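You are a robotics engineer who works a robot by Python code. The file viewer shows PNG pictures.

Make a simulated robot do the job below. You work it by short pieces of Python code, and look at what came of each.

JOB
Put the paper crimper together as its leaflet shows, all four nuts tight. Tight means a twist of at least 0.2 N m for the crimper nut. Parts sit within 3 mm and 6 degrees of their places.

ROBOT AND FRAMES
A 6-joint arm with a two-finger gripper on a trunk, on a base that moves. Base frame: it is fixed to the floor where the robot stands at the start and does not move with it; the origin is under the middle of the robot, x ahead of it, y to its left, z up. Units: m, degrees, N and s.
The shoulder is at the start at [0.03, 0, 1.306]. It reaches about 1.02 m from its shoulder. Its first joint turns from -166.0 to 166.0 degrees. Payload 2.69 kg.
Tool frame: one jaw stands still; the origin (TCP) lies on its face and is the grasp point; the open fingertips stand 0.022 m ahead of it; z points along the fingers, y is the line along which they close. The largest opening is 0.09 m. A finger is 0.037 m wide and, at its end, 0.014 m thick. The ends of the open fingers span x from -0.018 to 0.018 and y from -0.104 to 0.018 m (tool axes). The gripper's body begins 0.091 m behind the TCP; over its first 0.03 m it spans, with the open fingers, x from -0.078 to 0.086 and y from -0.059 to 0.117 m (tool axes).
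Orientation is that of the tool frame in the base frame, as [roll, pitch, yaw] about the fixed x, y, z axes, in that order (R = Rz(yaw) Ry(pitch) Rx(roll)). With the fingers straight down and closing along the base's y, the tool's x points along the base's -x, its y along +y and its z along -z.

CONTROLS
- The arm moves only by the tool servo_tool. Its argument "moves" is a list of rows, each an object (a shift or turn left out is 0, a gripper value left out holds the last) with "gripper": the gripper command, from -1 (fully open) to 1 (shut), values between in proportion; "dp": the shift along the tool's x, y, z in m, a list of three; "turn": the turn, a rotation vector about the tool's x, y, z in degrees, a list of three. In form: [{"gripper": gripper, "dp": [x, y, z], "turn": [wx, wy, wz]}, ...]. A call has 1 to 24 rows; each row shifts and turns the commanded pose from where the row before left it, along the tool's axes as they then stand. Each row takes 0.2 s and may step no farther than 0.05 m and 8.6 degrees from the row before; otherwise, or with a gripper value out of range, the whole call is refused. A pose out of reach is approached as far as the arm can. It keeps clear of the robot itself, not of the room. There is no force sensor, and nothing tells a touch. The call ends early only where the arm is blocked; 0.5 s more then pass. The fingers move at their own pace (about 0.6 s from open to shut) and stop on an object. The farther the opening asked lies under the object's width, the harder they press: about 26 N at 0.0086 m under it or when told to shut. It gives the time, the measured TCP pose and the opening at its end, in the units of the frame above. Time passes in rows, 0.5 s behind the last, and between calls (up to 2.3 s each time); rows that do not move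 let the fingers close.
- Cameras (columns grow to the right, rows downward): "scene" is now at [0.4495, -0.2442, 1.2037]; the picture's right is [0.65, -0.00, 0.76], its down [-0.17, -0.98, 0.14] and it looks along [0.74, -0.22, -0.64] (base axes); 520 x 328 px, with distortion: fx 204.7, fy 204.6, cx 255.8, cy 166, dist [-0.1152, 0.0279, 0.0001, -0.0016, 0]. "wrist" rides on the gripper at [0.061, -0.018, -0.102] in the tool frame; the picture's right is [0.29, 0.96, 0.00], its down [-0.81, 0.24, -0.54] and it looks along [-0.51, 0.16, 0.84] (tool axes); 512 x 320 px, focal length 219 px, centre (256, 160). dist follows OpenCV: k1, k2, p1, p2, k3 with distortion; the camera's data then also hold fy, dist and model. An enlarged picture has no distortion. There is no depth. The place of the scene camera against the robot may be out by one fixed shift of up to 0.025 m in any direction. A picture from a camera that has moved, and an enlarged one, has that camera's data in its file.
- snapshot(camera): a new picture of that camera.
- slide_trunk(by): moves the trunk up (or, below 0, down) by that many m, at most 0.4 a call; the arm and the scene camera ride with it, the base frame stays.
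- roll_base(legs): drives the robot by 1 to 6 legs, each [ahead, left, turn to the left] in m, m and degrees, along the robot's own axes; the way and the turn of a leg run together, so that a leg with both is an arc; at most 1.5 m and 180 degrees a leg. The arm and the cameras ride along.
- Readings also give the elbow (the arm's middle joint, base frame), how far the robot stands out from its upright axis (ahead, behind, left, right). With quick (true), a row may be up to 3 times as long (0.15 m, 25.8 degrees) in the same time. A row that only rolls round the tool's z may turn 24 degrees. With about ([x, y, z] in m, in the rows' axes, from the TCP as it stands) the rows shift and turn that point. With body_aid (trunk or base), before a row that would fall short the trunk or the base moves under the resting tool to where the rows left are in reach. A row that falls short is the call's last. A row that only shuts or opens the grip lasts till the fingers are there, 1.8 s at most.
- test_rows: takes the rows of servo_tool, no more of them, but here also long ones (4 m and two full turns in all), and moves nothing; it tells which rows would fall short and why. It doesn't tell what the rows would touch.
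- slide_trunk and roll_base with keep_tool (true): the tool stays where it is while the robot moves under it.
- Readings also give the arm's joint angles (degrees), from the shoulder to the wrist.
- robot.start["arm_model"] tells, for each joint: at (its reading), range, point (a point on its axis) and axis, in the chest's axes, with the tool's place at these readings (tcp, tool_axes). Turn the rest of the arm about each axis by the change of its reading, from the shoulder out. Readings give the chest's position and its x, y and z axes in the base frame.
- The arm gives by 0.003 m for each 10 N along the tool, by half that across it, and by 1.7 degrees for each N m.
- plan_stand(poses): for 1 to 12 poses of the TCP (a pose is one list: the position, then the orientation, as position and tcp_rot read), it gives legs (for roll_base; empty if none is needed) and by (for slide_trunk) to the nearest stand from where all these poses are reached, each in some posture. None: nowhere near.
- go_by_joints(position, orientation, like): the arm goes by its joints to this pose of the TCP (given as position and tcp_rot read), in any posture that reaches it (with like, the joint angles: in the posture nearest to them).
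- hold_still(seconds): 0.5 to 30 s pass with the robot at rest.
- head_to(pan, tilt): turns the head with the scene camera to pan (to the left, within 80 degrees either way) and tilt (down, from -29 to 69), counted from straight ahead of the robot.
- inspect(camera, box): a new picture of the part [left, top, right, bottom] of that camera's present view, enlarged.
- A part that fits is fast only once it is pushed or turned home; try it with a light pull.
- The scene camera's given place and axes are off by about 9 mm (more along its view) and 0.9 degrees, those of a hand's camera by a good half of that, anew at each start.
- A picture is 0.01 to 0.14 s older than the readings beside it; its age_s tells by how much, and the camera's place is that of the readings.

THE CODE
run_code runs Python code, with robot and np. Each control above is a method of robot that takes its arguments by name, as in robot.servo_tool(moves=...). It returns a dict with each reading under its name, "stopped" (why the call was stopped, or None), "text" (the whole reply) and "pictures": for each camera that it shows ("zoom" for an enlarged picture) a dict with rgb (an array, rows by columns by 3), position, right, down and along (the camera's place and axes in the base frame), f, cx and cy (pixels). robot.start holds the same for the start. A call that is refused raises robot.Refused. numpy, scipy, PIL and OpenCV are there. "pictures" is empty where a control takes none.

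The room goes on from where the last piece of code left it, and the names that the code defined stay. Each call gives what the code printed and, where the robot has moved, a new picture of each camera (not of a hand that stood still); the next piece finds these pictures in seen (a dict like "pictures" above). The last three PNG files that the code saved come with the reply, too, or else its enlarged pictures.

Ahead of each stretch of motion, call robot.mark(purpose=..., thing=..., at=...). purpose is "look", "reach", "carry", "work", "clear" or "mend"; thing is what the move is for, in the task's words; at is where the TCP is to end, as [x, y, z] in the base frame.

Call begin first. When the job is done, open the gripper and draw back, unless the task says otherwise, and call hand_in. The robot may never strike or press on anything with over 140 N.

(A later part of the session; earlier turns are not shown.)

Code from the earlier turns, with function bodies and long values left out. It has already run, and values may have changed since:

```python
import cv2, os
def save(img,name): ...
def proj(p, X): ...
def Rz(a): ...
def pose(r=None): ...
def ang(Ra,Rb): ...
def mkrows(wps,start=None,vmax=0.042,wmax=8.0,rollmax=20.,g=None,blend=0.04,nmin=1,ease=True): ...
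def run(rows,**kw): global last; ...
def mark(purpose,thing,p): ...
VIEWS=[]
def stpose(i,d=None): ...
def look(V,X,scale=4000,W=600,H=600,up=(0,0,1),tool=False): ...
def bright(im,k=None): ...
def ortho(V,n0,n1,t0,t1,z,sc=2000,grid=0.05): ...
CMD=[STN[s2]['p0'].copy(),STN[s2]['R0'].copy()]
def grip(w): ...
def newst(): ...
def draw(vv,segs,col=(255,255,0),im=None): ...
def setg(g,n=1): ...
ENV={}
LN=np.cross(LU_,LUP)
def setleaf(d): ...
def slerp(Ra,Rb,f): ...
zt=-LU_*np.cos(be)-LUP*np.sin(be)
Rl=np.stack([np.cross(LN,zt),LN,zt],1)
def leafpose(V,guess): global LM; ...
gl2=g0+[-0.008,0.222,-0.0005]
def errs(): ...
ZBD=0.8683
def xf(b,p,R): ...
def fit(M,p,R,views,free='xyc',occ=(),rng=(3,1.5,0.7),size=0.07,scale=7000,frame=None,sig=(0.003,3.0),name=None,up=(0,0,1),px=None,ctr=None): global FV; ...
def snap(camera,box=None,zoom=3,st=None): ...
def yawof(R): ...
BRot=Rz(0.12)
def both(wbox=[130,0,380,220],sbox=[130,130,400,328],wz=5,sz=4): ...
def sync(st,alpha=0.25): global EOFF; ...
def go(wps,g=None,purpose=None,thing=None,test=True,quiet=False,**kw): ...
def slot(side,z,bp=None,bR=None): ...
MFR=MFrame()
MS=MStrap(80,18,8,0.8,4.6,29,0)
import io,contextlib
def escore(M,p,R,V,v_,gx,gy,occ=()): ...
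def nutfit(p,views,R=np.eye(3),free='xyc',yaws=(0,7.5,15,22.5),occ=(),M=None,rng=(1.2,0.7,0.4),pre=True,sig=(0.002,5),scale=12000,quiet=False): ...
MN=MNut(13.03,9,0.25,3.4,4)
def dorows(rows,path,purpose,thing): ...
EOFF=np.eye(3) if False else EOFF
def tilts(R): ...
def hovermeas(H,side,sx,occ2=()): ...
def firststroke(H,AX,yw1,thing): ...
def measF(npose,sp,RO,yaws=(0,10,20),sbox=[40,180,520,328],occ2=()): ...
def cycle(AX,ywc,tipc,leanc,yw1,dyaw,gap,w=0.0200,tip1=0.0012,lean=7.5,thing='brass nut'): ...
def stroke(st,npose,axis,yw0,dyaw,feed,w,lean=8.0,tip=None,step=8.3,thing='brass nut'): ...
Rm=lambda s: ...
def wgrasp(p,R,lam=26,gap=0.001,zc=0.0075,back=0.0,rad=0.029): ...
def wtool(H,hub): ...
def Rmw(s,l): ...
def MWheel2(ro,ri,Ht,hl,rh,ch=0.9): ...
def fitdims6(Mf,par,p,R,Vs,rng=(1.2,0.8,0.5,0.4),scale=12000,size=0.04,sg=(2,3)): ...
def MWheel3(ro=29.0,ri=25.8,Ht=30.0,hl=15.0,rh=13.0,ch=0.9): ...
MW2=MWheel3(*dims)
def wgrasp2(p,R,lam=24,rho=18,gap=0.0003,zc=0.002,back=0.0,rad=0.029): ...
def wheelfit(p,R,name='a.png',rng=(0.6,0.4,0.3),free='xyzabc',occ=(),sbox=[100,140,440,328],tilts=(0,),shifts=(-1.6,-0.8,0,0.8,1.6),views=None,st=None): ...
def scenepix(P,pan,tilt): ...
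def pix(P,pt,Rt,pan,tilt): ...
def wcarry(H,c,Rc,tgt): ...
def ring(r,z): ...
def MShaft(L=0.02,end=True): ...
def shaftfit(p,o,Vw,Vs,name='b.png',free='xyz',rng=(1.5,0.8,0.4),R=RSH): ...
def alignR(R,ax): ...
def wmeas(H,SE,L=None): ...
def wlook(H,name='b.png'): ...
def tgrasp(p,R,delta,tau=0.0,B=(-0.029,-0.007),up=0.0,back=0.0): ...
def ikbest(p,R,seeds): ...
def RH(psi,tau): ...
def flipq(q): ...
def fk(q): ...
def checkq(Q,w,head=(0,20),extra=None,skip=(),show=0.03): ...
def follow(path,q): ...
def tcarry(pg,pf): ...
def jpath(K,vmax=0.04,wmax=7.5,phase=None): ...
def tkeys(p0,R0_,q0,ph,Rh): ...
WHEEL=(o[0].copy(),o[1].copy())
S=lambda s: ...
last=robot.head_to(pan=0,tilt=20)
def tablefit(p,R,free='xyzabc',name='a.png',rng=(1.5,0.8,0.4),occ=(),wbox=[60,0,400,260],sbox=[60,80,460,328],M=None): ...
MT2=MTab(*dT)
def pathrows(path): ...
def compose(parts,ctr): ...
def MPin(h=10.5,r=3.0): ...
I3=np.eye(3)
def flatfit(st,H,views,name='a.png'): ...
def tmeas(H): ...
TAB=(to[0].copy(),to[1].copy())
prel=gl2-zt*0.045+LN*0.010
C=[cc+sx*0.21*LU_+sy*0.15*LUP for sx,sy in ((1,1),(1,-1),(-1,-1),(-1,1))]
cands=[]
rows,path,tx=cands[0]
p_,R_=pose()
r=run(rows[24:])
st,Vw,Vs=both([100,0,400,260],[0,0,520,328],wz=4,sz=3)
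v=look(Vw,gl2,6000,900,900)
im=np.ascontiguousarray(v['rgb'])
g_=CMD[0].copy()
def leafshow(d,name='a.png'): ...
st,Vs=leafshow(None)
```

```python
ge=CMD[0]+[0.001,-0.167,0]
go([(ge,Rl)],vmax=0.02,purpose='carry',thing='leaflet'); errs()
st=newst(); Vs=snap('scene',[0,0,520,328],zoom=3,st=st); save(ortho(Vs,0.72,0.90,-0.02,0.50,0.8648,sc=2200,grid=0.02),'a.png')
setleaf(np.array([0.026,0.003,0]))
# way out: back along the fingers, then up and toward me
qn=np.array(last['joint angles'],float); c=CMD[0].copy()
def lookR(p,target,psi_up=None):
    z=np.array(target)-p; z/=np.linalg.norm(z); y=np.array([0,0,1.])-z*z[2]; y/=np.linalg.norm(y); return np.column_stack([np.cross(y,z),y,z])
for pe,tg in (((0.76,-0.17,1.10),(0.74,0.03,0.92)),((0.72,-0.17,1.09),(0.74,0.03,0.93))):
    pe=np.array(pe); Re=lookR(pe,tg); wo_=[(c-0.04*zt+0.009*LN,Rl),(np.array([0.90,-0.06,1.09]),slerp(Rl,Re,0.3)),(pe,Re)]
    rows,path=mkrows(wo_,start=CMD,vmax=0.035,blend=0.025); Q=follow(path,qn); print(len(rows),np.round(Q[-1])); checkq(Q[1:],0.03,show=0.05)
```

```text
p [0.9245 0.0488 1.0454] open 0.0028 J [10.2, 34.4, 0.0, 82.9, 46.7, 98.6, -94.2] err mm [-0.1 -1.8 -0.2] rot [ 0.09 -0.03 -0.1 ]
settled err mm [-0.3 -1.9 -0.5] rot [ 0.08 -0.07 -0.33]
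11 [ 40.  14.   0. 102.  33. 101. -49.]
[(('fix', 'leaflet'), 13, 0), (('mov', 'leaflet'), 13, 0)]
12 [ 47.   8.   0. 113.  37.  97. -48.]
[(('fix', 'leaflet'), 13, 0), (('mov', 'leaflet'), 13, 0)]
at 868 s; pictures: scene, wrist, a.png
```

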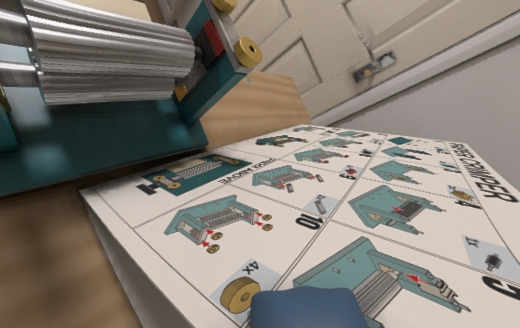

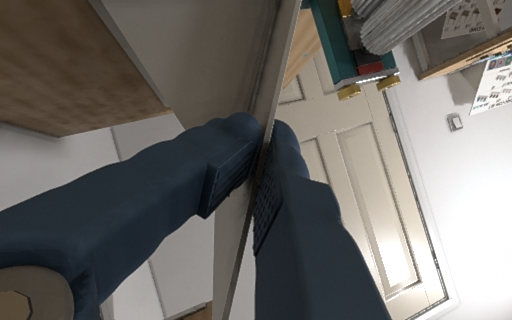

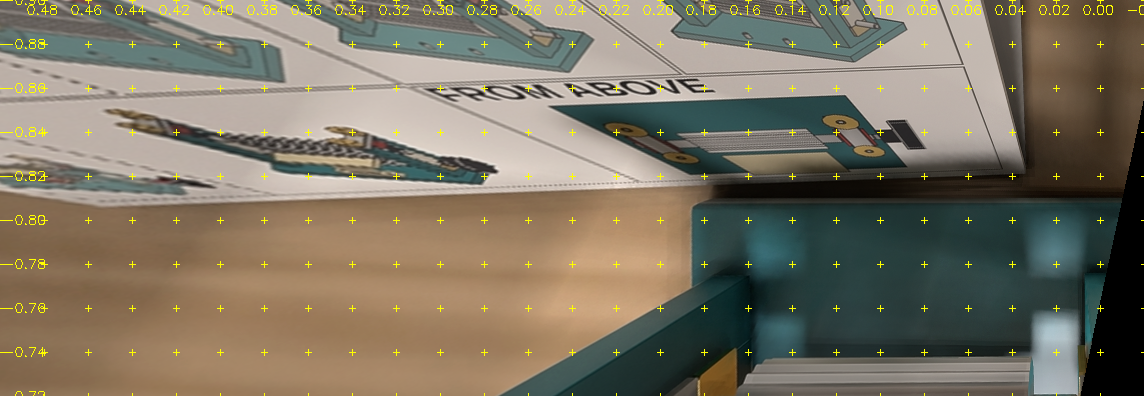

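```python
c=CMD[0].copy(); pe=np.array((0.74,-0.17,1.10)); Re=lookR(pe,(0.74,0.03,0.94))
wo_=[(c-0.04*zt+0.009*LN,Rl),(np.array([0.90,-0.06,1.09]),slerp(Rl,Re,0.3)),(pe,Re)]
rows,path=mkrows([(p,R@EOFF) for p,R in wo_],start=(CMD[0],CMD[1]@EOFF),vmax=0.035,blend=0.025)
for r_ in rows[4:]: r_['gripper']=-1.0
checkq(follow(path,np.array(last['joint angles'],float))[4:],0.09,show=0.04)
mark('clear','leaflet',pe); setg(grip(0.028))
dorows(rows,path,'clear','leaflet'); errs()
st,Vw,Vs=both([0,0,512,320],[0,0,520,328],wz=4,sz=4)
save(np.hstack([look(V,np.array([0.735,0.06,0.935]),3600,950,900)['rgb'] for V in (Vw,Vs)]),'a.png')
```

```text
[]
p [0.9245 0.0488 1.0454] open 0.0281 J [10.2, 34.5, 0.0, 82.8, 46.7, 98.7, -94.2] err mm [-0.1 -1.8 -0.2] rot [ 0.14 -0.14 -0.16]
p [ 0.7379 -0.1716  1.0996] open 0.0899 J [43.9, 10.5, 0.0, 107.6, 36.0, 99.9, -48.6] err mm [-2.1 -1.6 -0.4] rot [0.26 0.   0.2 ]
settled err mm [-1.7 -0.9 -0.1] rot [ 0.15  0.07 -0.02]
at 872 s; pictures: scene, wrist, a.png
```

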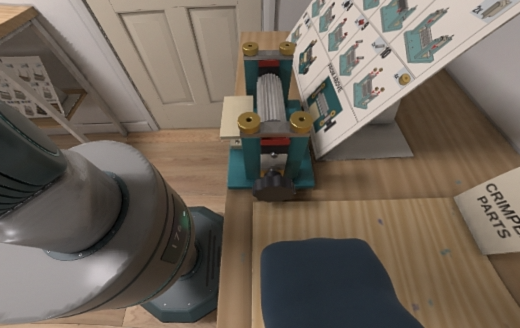

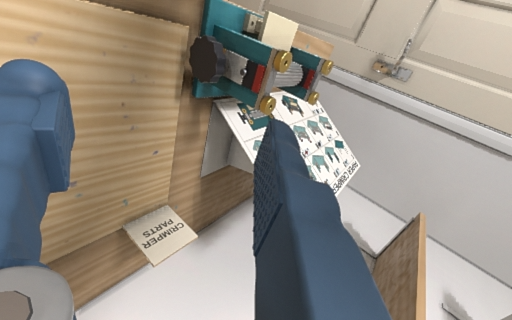

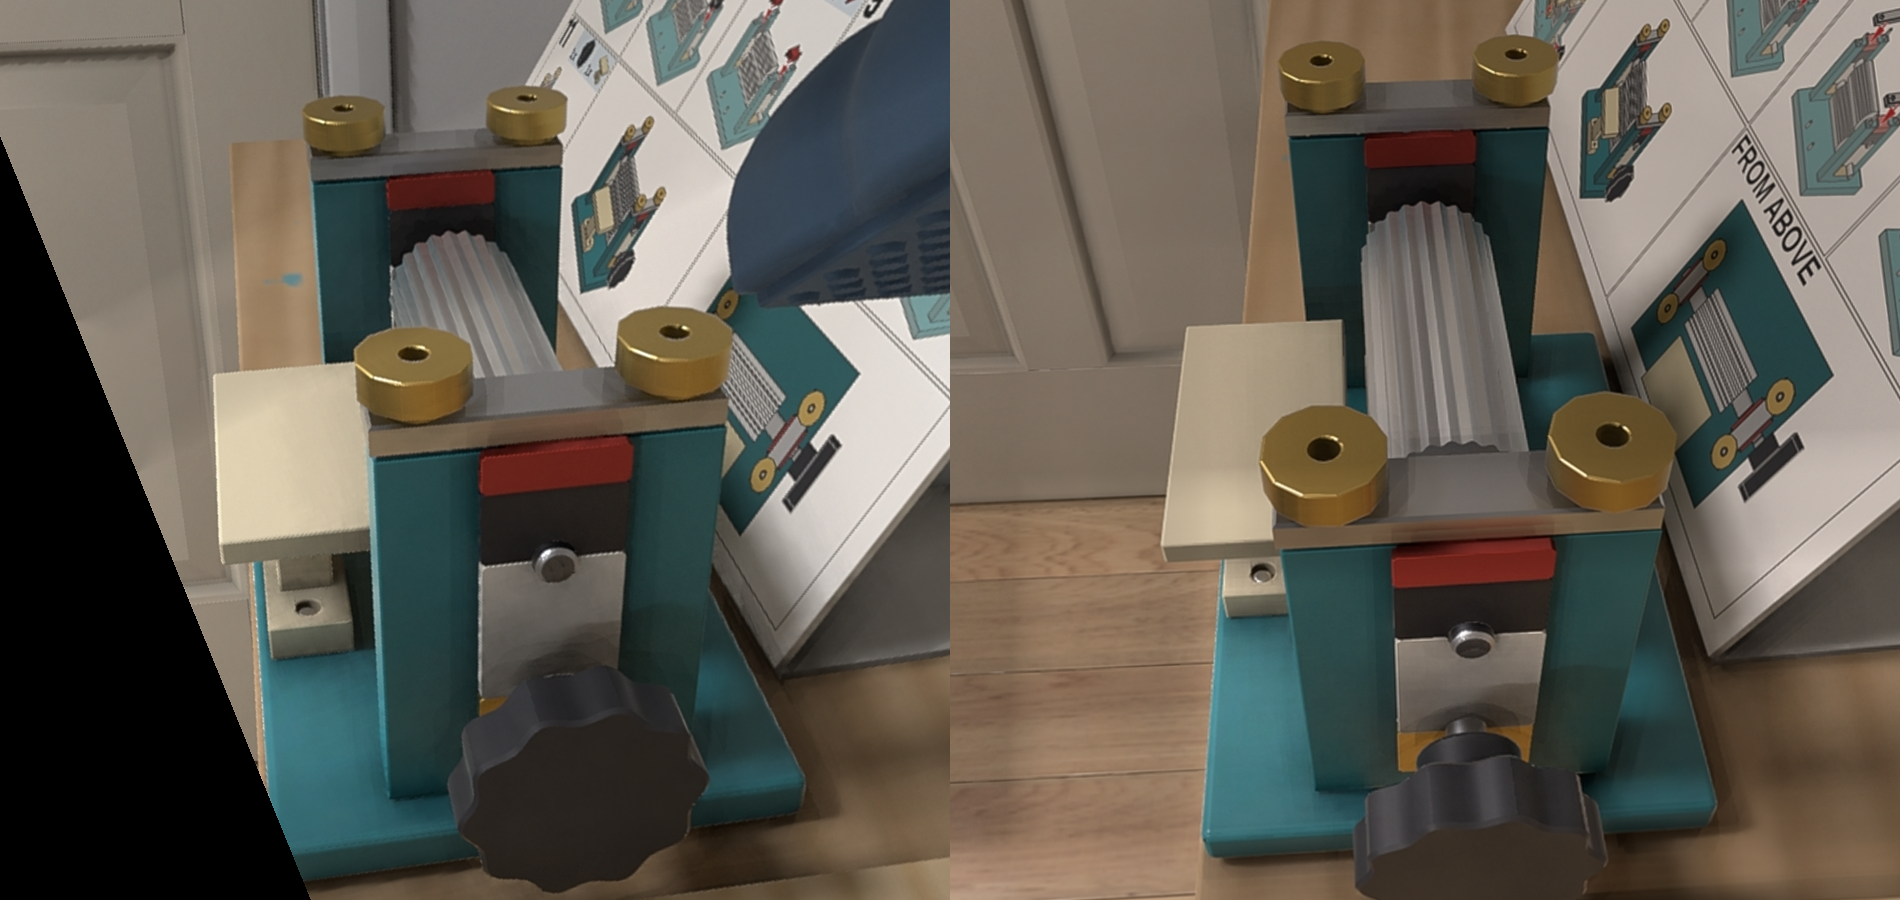

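```python
st,Vw,Vs=both([170,0,360,130],[200,25,340,215],wz=6,sz=6)
oc=[ENV[k] for k in ENV if k[:2] in('RA','RB','fL','fR','sL','sR')]
fr=fit(compose([(MFR,np.zeros(3),I3),(MS,np.array([0,0,0.1045]),I3)],[0,0,0.07]),slot(-1,0,np.array([0.7386,0.08,0.876]))[0],BRot,[Vw,Vs],'xyz',scale=5000,size=0.075,rng=(2,1,0.5),occ=[xf(b,*WHEEL) for b in MW2['boxes']],sig=(0.003,2))
d=fr[0]-slot(-1,0,np.array([0.7386,0.08,0.876]))[0]; print('frame offset mm',np.round(d*1000,1))
best=[]
for ph_ in (0,9,18,27):
    with contextlib.redirect_stdout(io.StringIO()):
        w_=fit(MW2,WHEEL[0]+d,WHEEL[1]@Rz(ph_),[Vw,Vs],'xyzabc',scale=8000,size=0.045,rng=(1.5,0.8,0.4),sig=(0.002,4))
    v_=look(Vw,w_[0],8000,720,720); im=cv2.GaussianBlur(np.log(v_['rgb'].astype(np.float32)+12),(0,0),1.5)
    best.append((escore(MW2,w_[0],w_[1],Vw,v_,cv2.Sobel(im,-1,1,0)/4,cv2.Sobel(im,-1,0,1)/4),w_))
w_=max(best,key=lambda b:b[0])[1]; save(w_[2],'a.png'); print('wheel hub vs right frame mm',np.round((w_[0]-fr[0])*1000,1),'(leaflet: 0,-18.5,34) axis',np.round(w_[1][:,2],3))
t_=fit(MT2,TAB[0]+d,Rz(-89.7),[Vw,Vs],'xyzc',scale=6000,size=0.062,rng=(1.5,0.8,0.4),occ=oc+[ENV[k] for k in ENV if k[:3]=='nRF'],sig=(0.002,3)); save(t_[2],'b.png'); print('table vs right frame mm',np.round((t_[0]-fr[0])*1000,1),'(leaflet: -54.5,80,0) yaw',yawof(t_[1]))
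for k,xy in (('RF',(0.7098,0.0)),('RR',(0.7678,0.0)),('LF',(0.7096,0.16)),('LR',(0.7676,0.16))):
    n_=nutfit(np.r_[xy,0.9878]+d,[Vw,Vs],free='xyzc',yaws=(0,10,20),pre=False,quiet=True); print(k,np.round((n_[0]-fr[0])*1000,1),round(yawof(n_[1])%30,1))
Vs3=snap('scene',[280,0,520,328],zoom=3,st=st); Vw3=snap('wrist',[100,150,260,290],zoom=5,st=st)
v=look(Vw3,np.array([1.045,-0.09,0.915]),5000,800,800); im=draw(v,[[[1.0435,-0.136,ZBD],[1.0435,-0.044,ZBD],[1.0435,-0.044,0.964],[1.0435,-0.136,0.964],[1.0435,-0.136,ZBD]]],col=(255,0,255))
o2=ortho(Vs3,0.78,1.06,-0.08,0.14,0.8648,sc=2800,grid=0.02); o2=cv2.resize(o2,(int(o2.shape[1]*800/o2.shape[0]),800)); save(np.hstack([im,o2]),'c.png')
print(last['opening'])
```

```text
fit  p [ 0.7403 -0.0014  0.8763] d mm [ 1.5  -1.38  0.32] deg [0. 0. 0.] n [330, 235] inl 0.69
frame offset mm [ 1.5 -1.4  0.3]
wheel hub vs right frame mm [ -0.2 -20.3  35.3] (leaflet: 0,-18.5,34) axis [ 0.011 -1.     0.003]
fit  p [0.6858 0.0784 0.877 ] d mm [-0.6  -0.22  1.2 ] deg [0.   0.   0.11] n [117, 93] inl 0.86
table vs right frame mm [-54.4  79.8   0.7] (leaflet: -54.5,80,0) yaw -89.5915660797837
RF [-29.4  -0.1 111.5] 29.1
RR [ 28.3  -0.3 111.8] 10.9
LF [-29.3 157.8 112.1] 17.3
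LR [ 28.3 158.4 111.9] 18.5
0.0899
at 872 s; pictures: a.png, b.png, c.png
```

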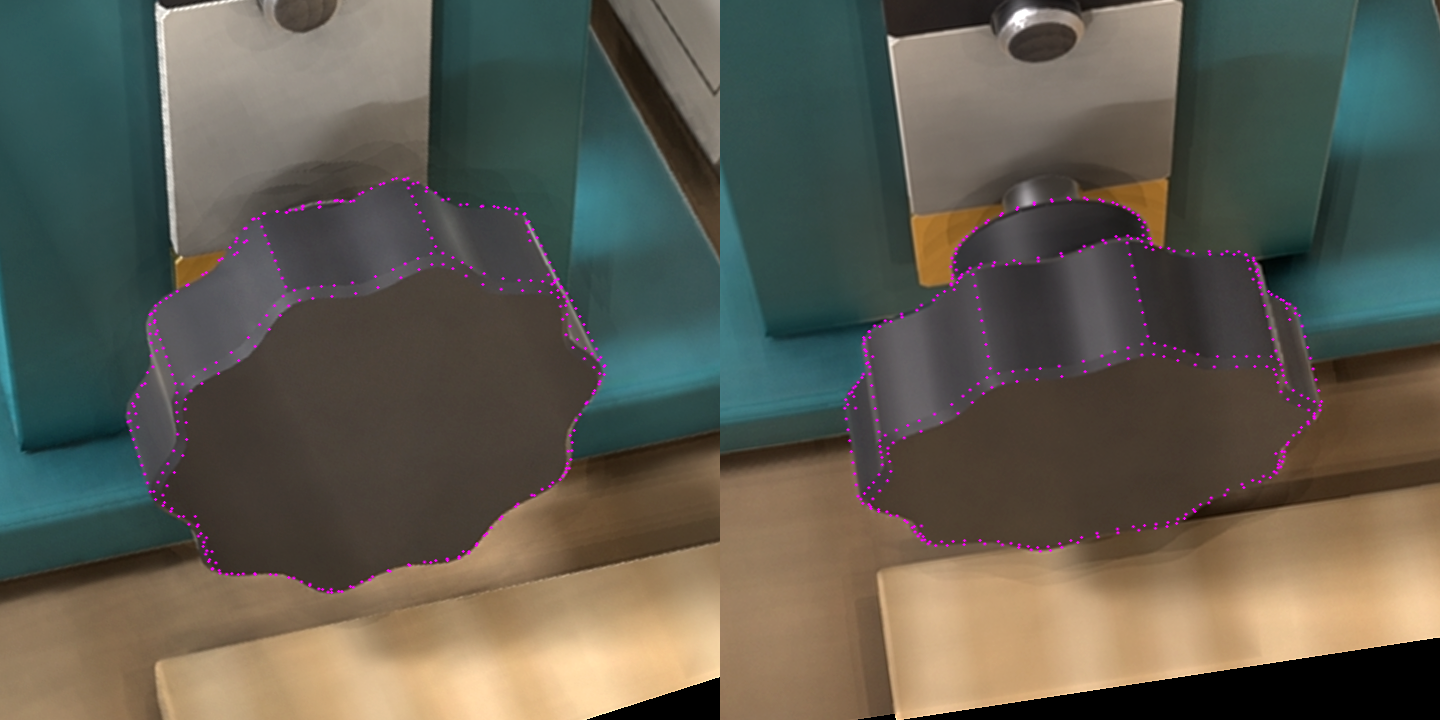

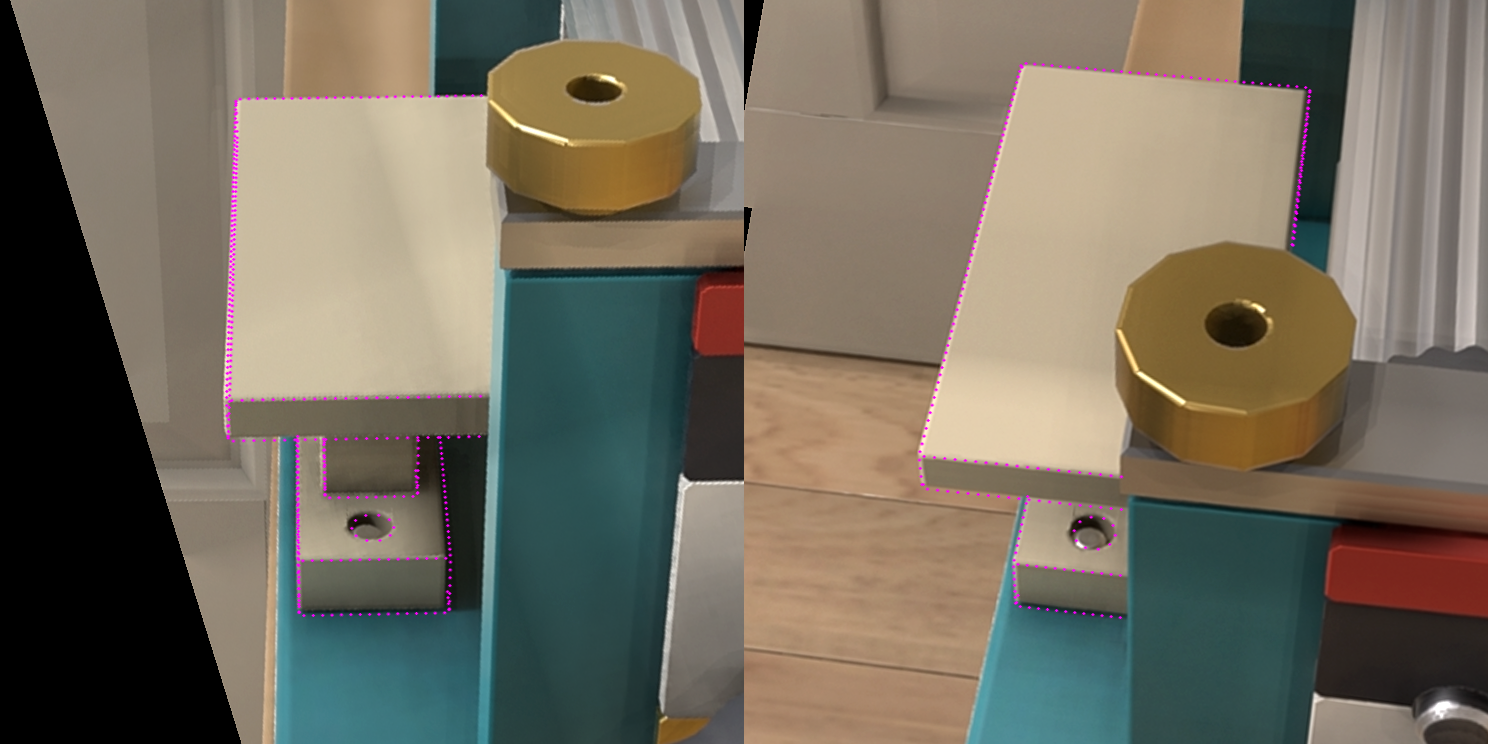

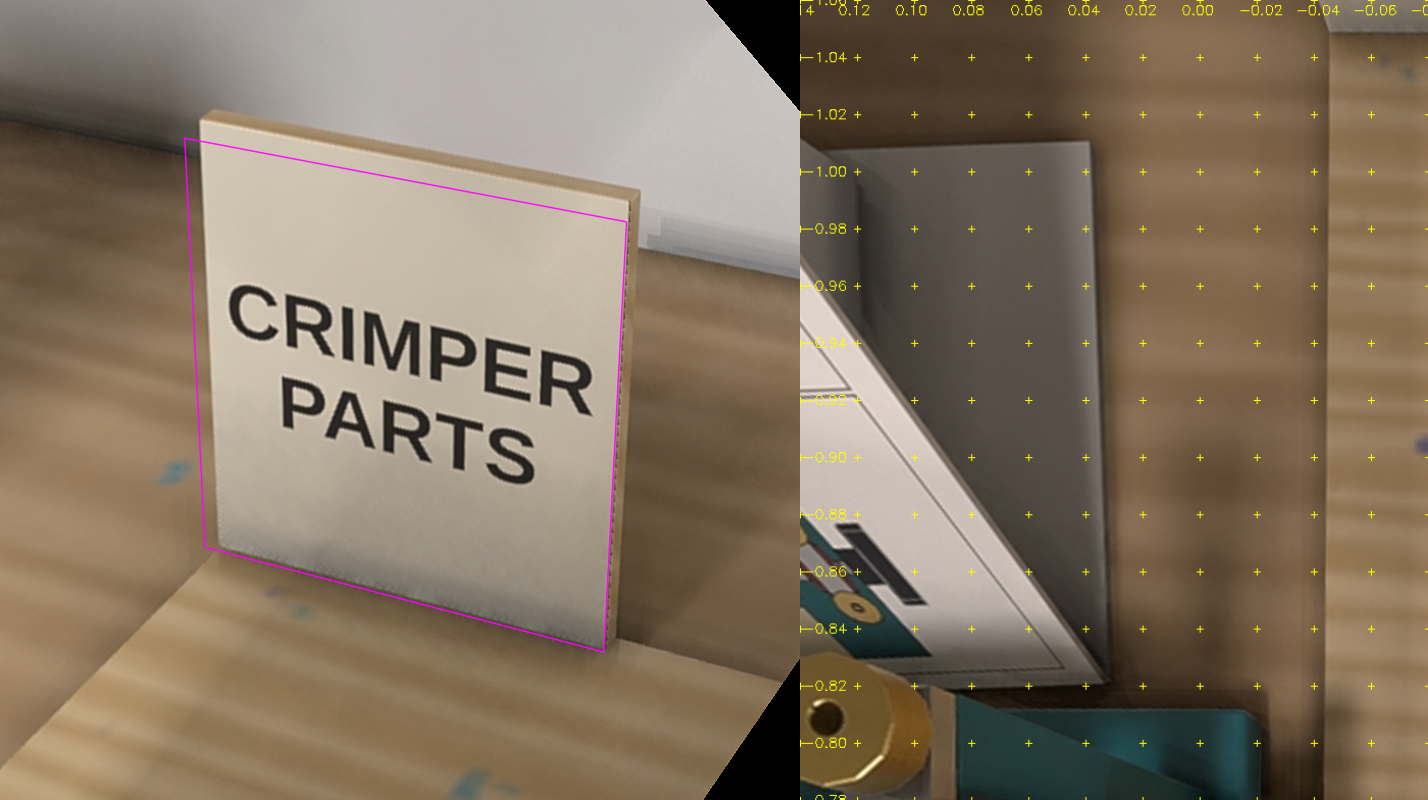

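```python
sv=[V for V in VIEWS if V.get('cam',V.get('camera'))=='scene'][-6:]; print([V['st'] for V in sv])
def flats(V,p,yaws,sc=14000):
    v=look(V,p+[0,0,0.009],sc,480,480); base=np.ascontiguousarray(bright(v['rgb'])); out=[base.copy()]
    for y in yaws:
        im=base.copy(); o=fit(MN,p,Rz(y),[V],'xy',scale=sc,size=0.0172,rng=(1.5,0.8,0.4),sig=(0.002,3)); out.append(cv2.resize(o[2],(480,480)))
    return np.hstack(out)
Vc=[V for V in sv if V['st']<st][-2]
with contextlib.redirect_stdout(io.StringIO()):
    a1=flats(Vs,np.array([0.7686,0.1575,0.9882]),(8.8,18.5))
    Vp_=[V for V in sv if np.linalg.norm(stpose(V['st'])[0]-[0.9245,0.0488,1.0454])<0.01][-1]
    a2=flats(Vp_,np.array([0.7677,0.16,0.9878]),(8.8,18.5))
save(np.vstack([a1,a2]),'a.png')
o_=nutfit(np.array([0.7677,0.16,0.9878]),[Vp_],free='xyc',yaws=(0,5,10,15,20,25),pre=True)
```

```text
[243, 244, 245, 246, 247, 247]
nut [0.77   0.1585 0.9878] yaw 7.6 tilt [0. 0.] scores [(0.63, 0), (0.66, 8), (0.65, 8), (0.66, 9), (0.6, 19), (0.63, 30)]
at 872 s; pictures: a.png
```

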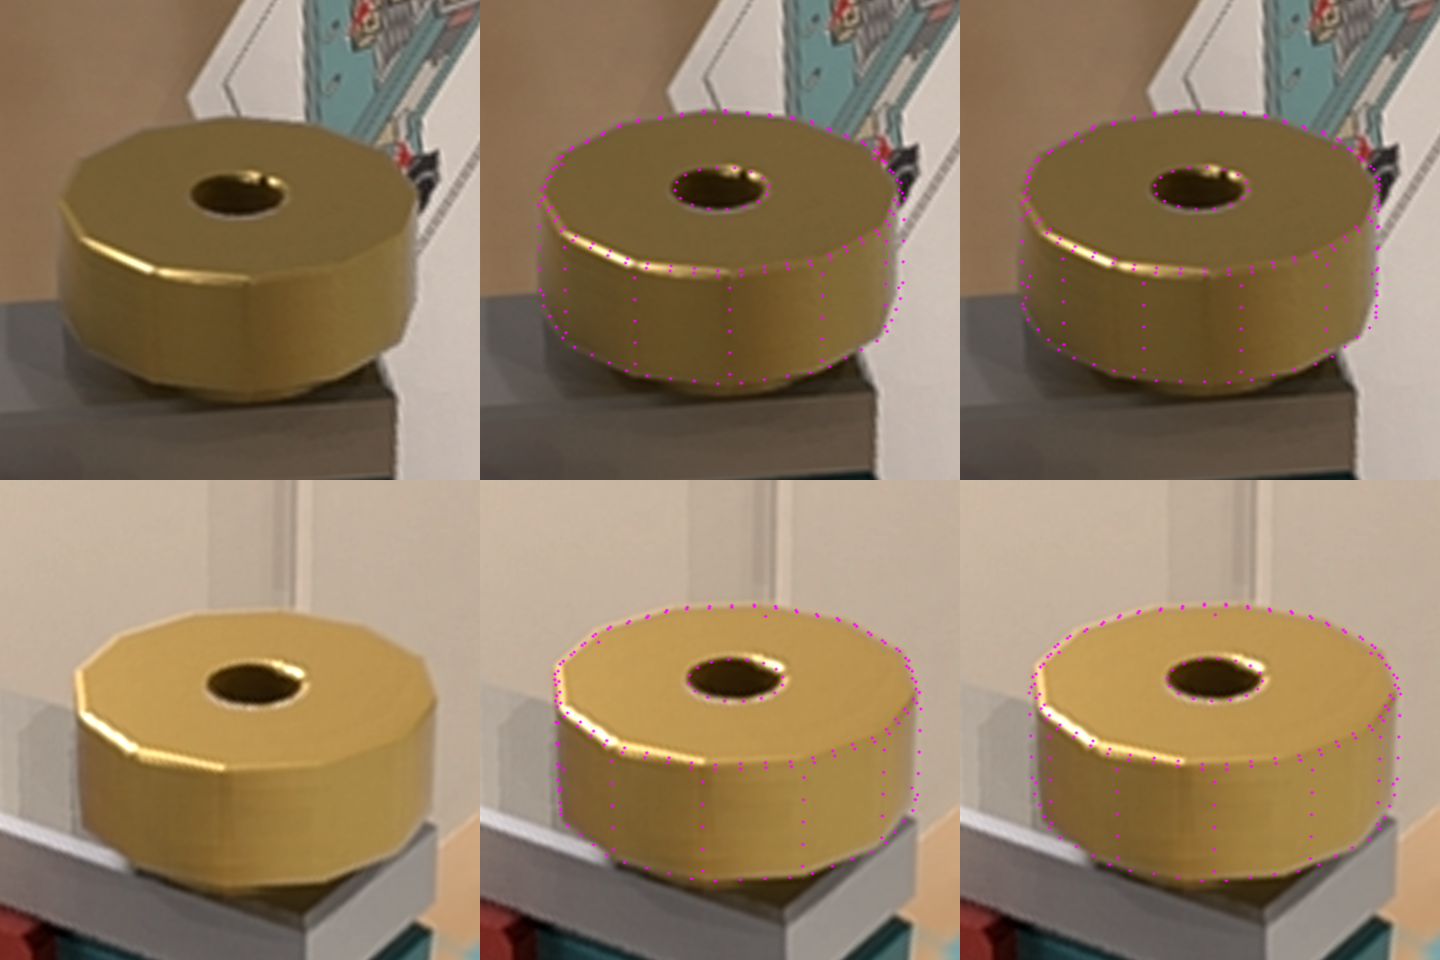

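Request:
hand_in()

```text
Handed in.
```

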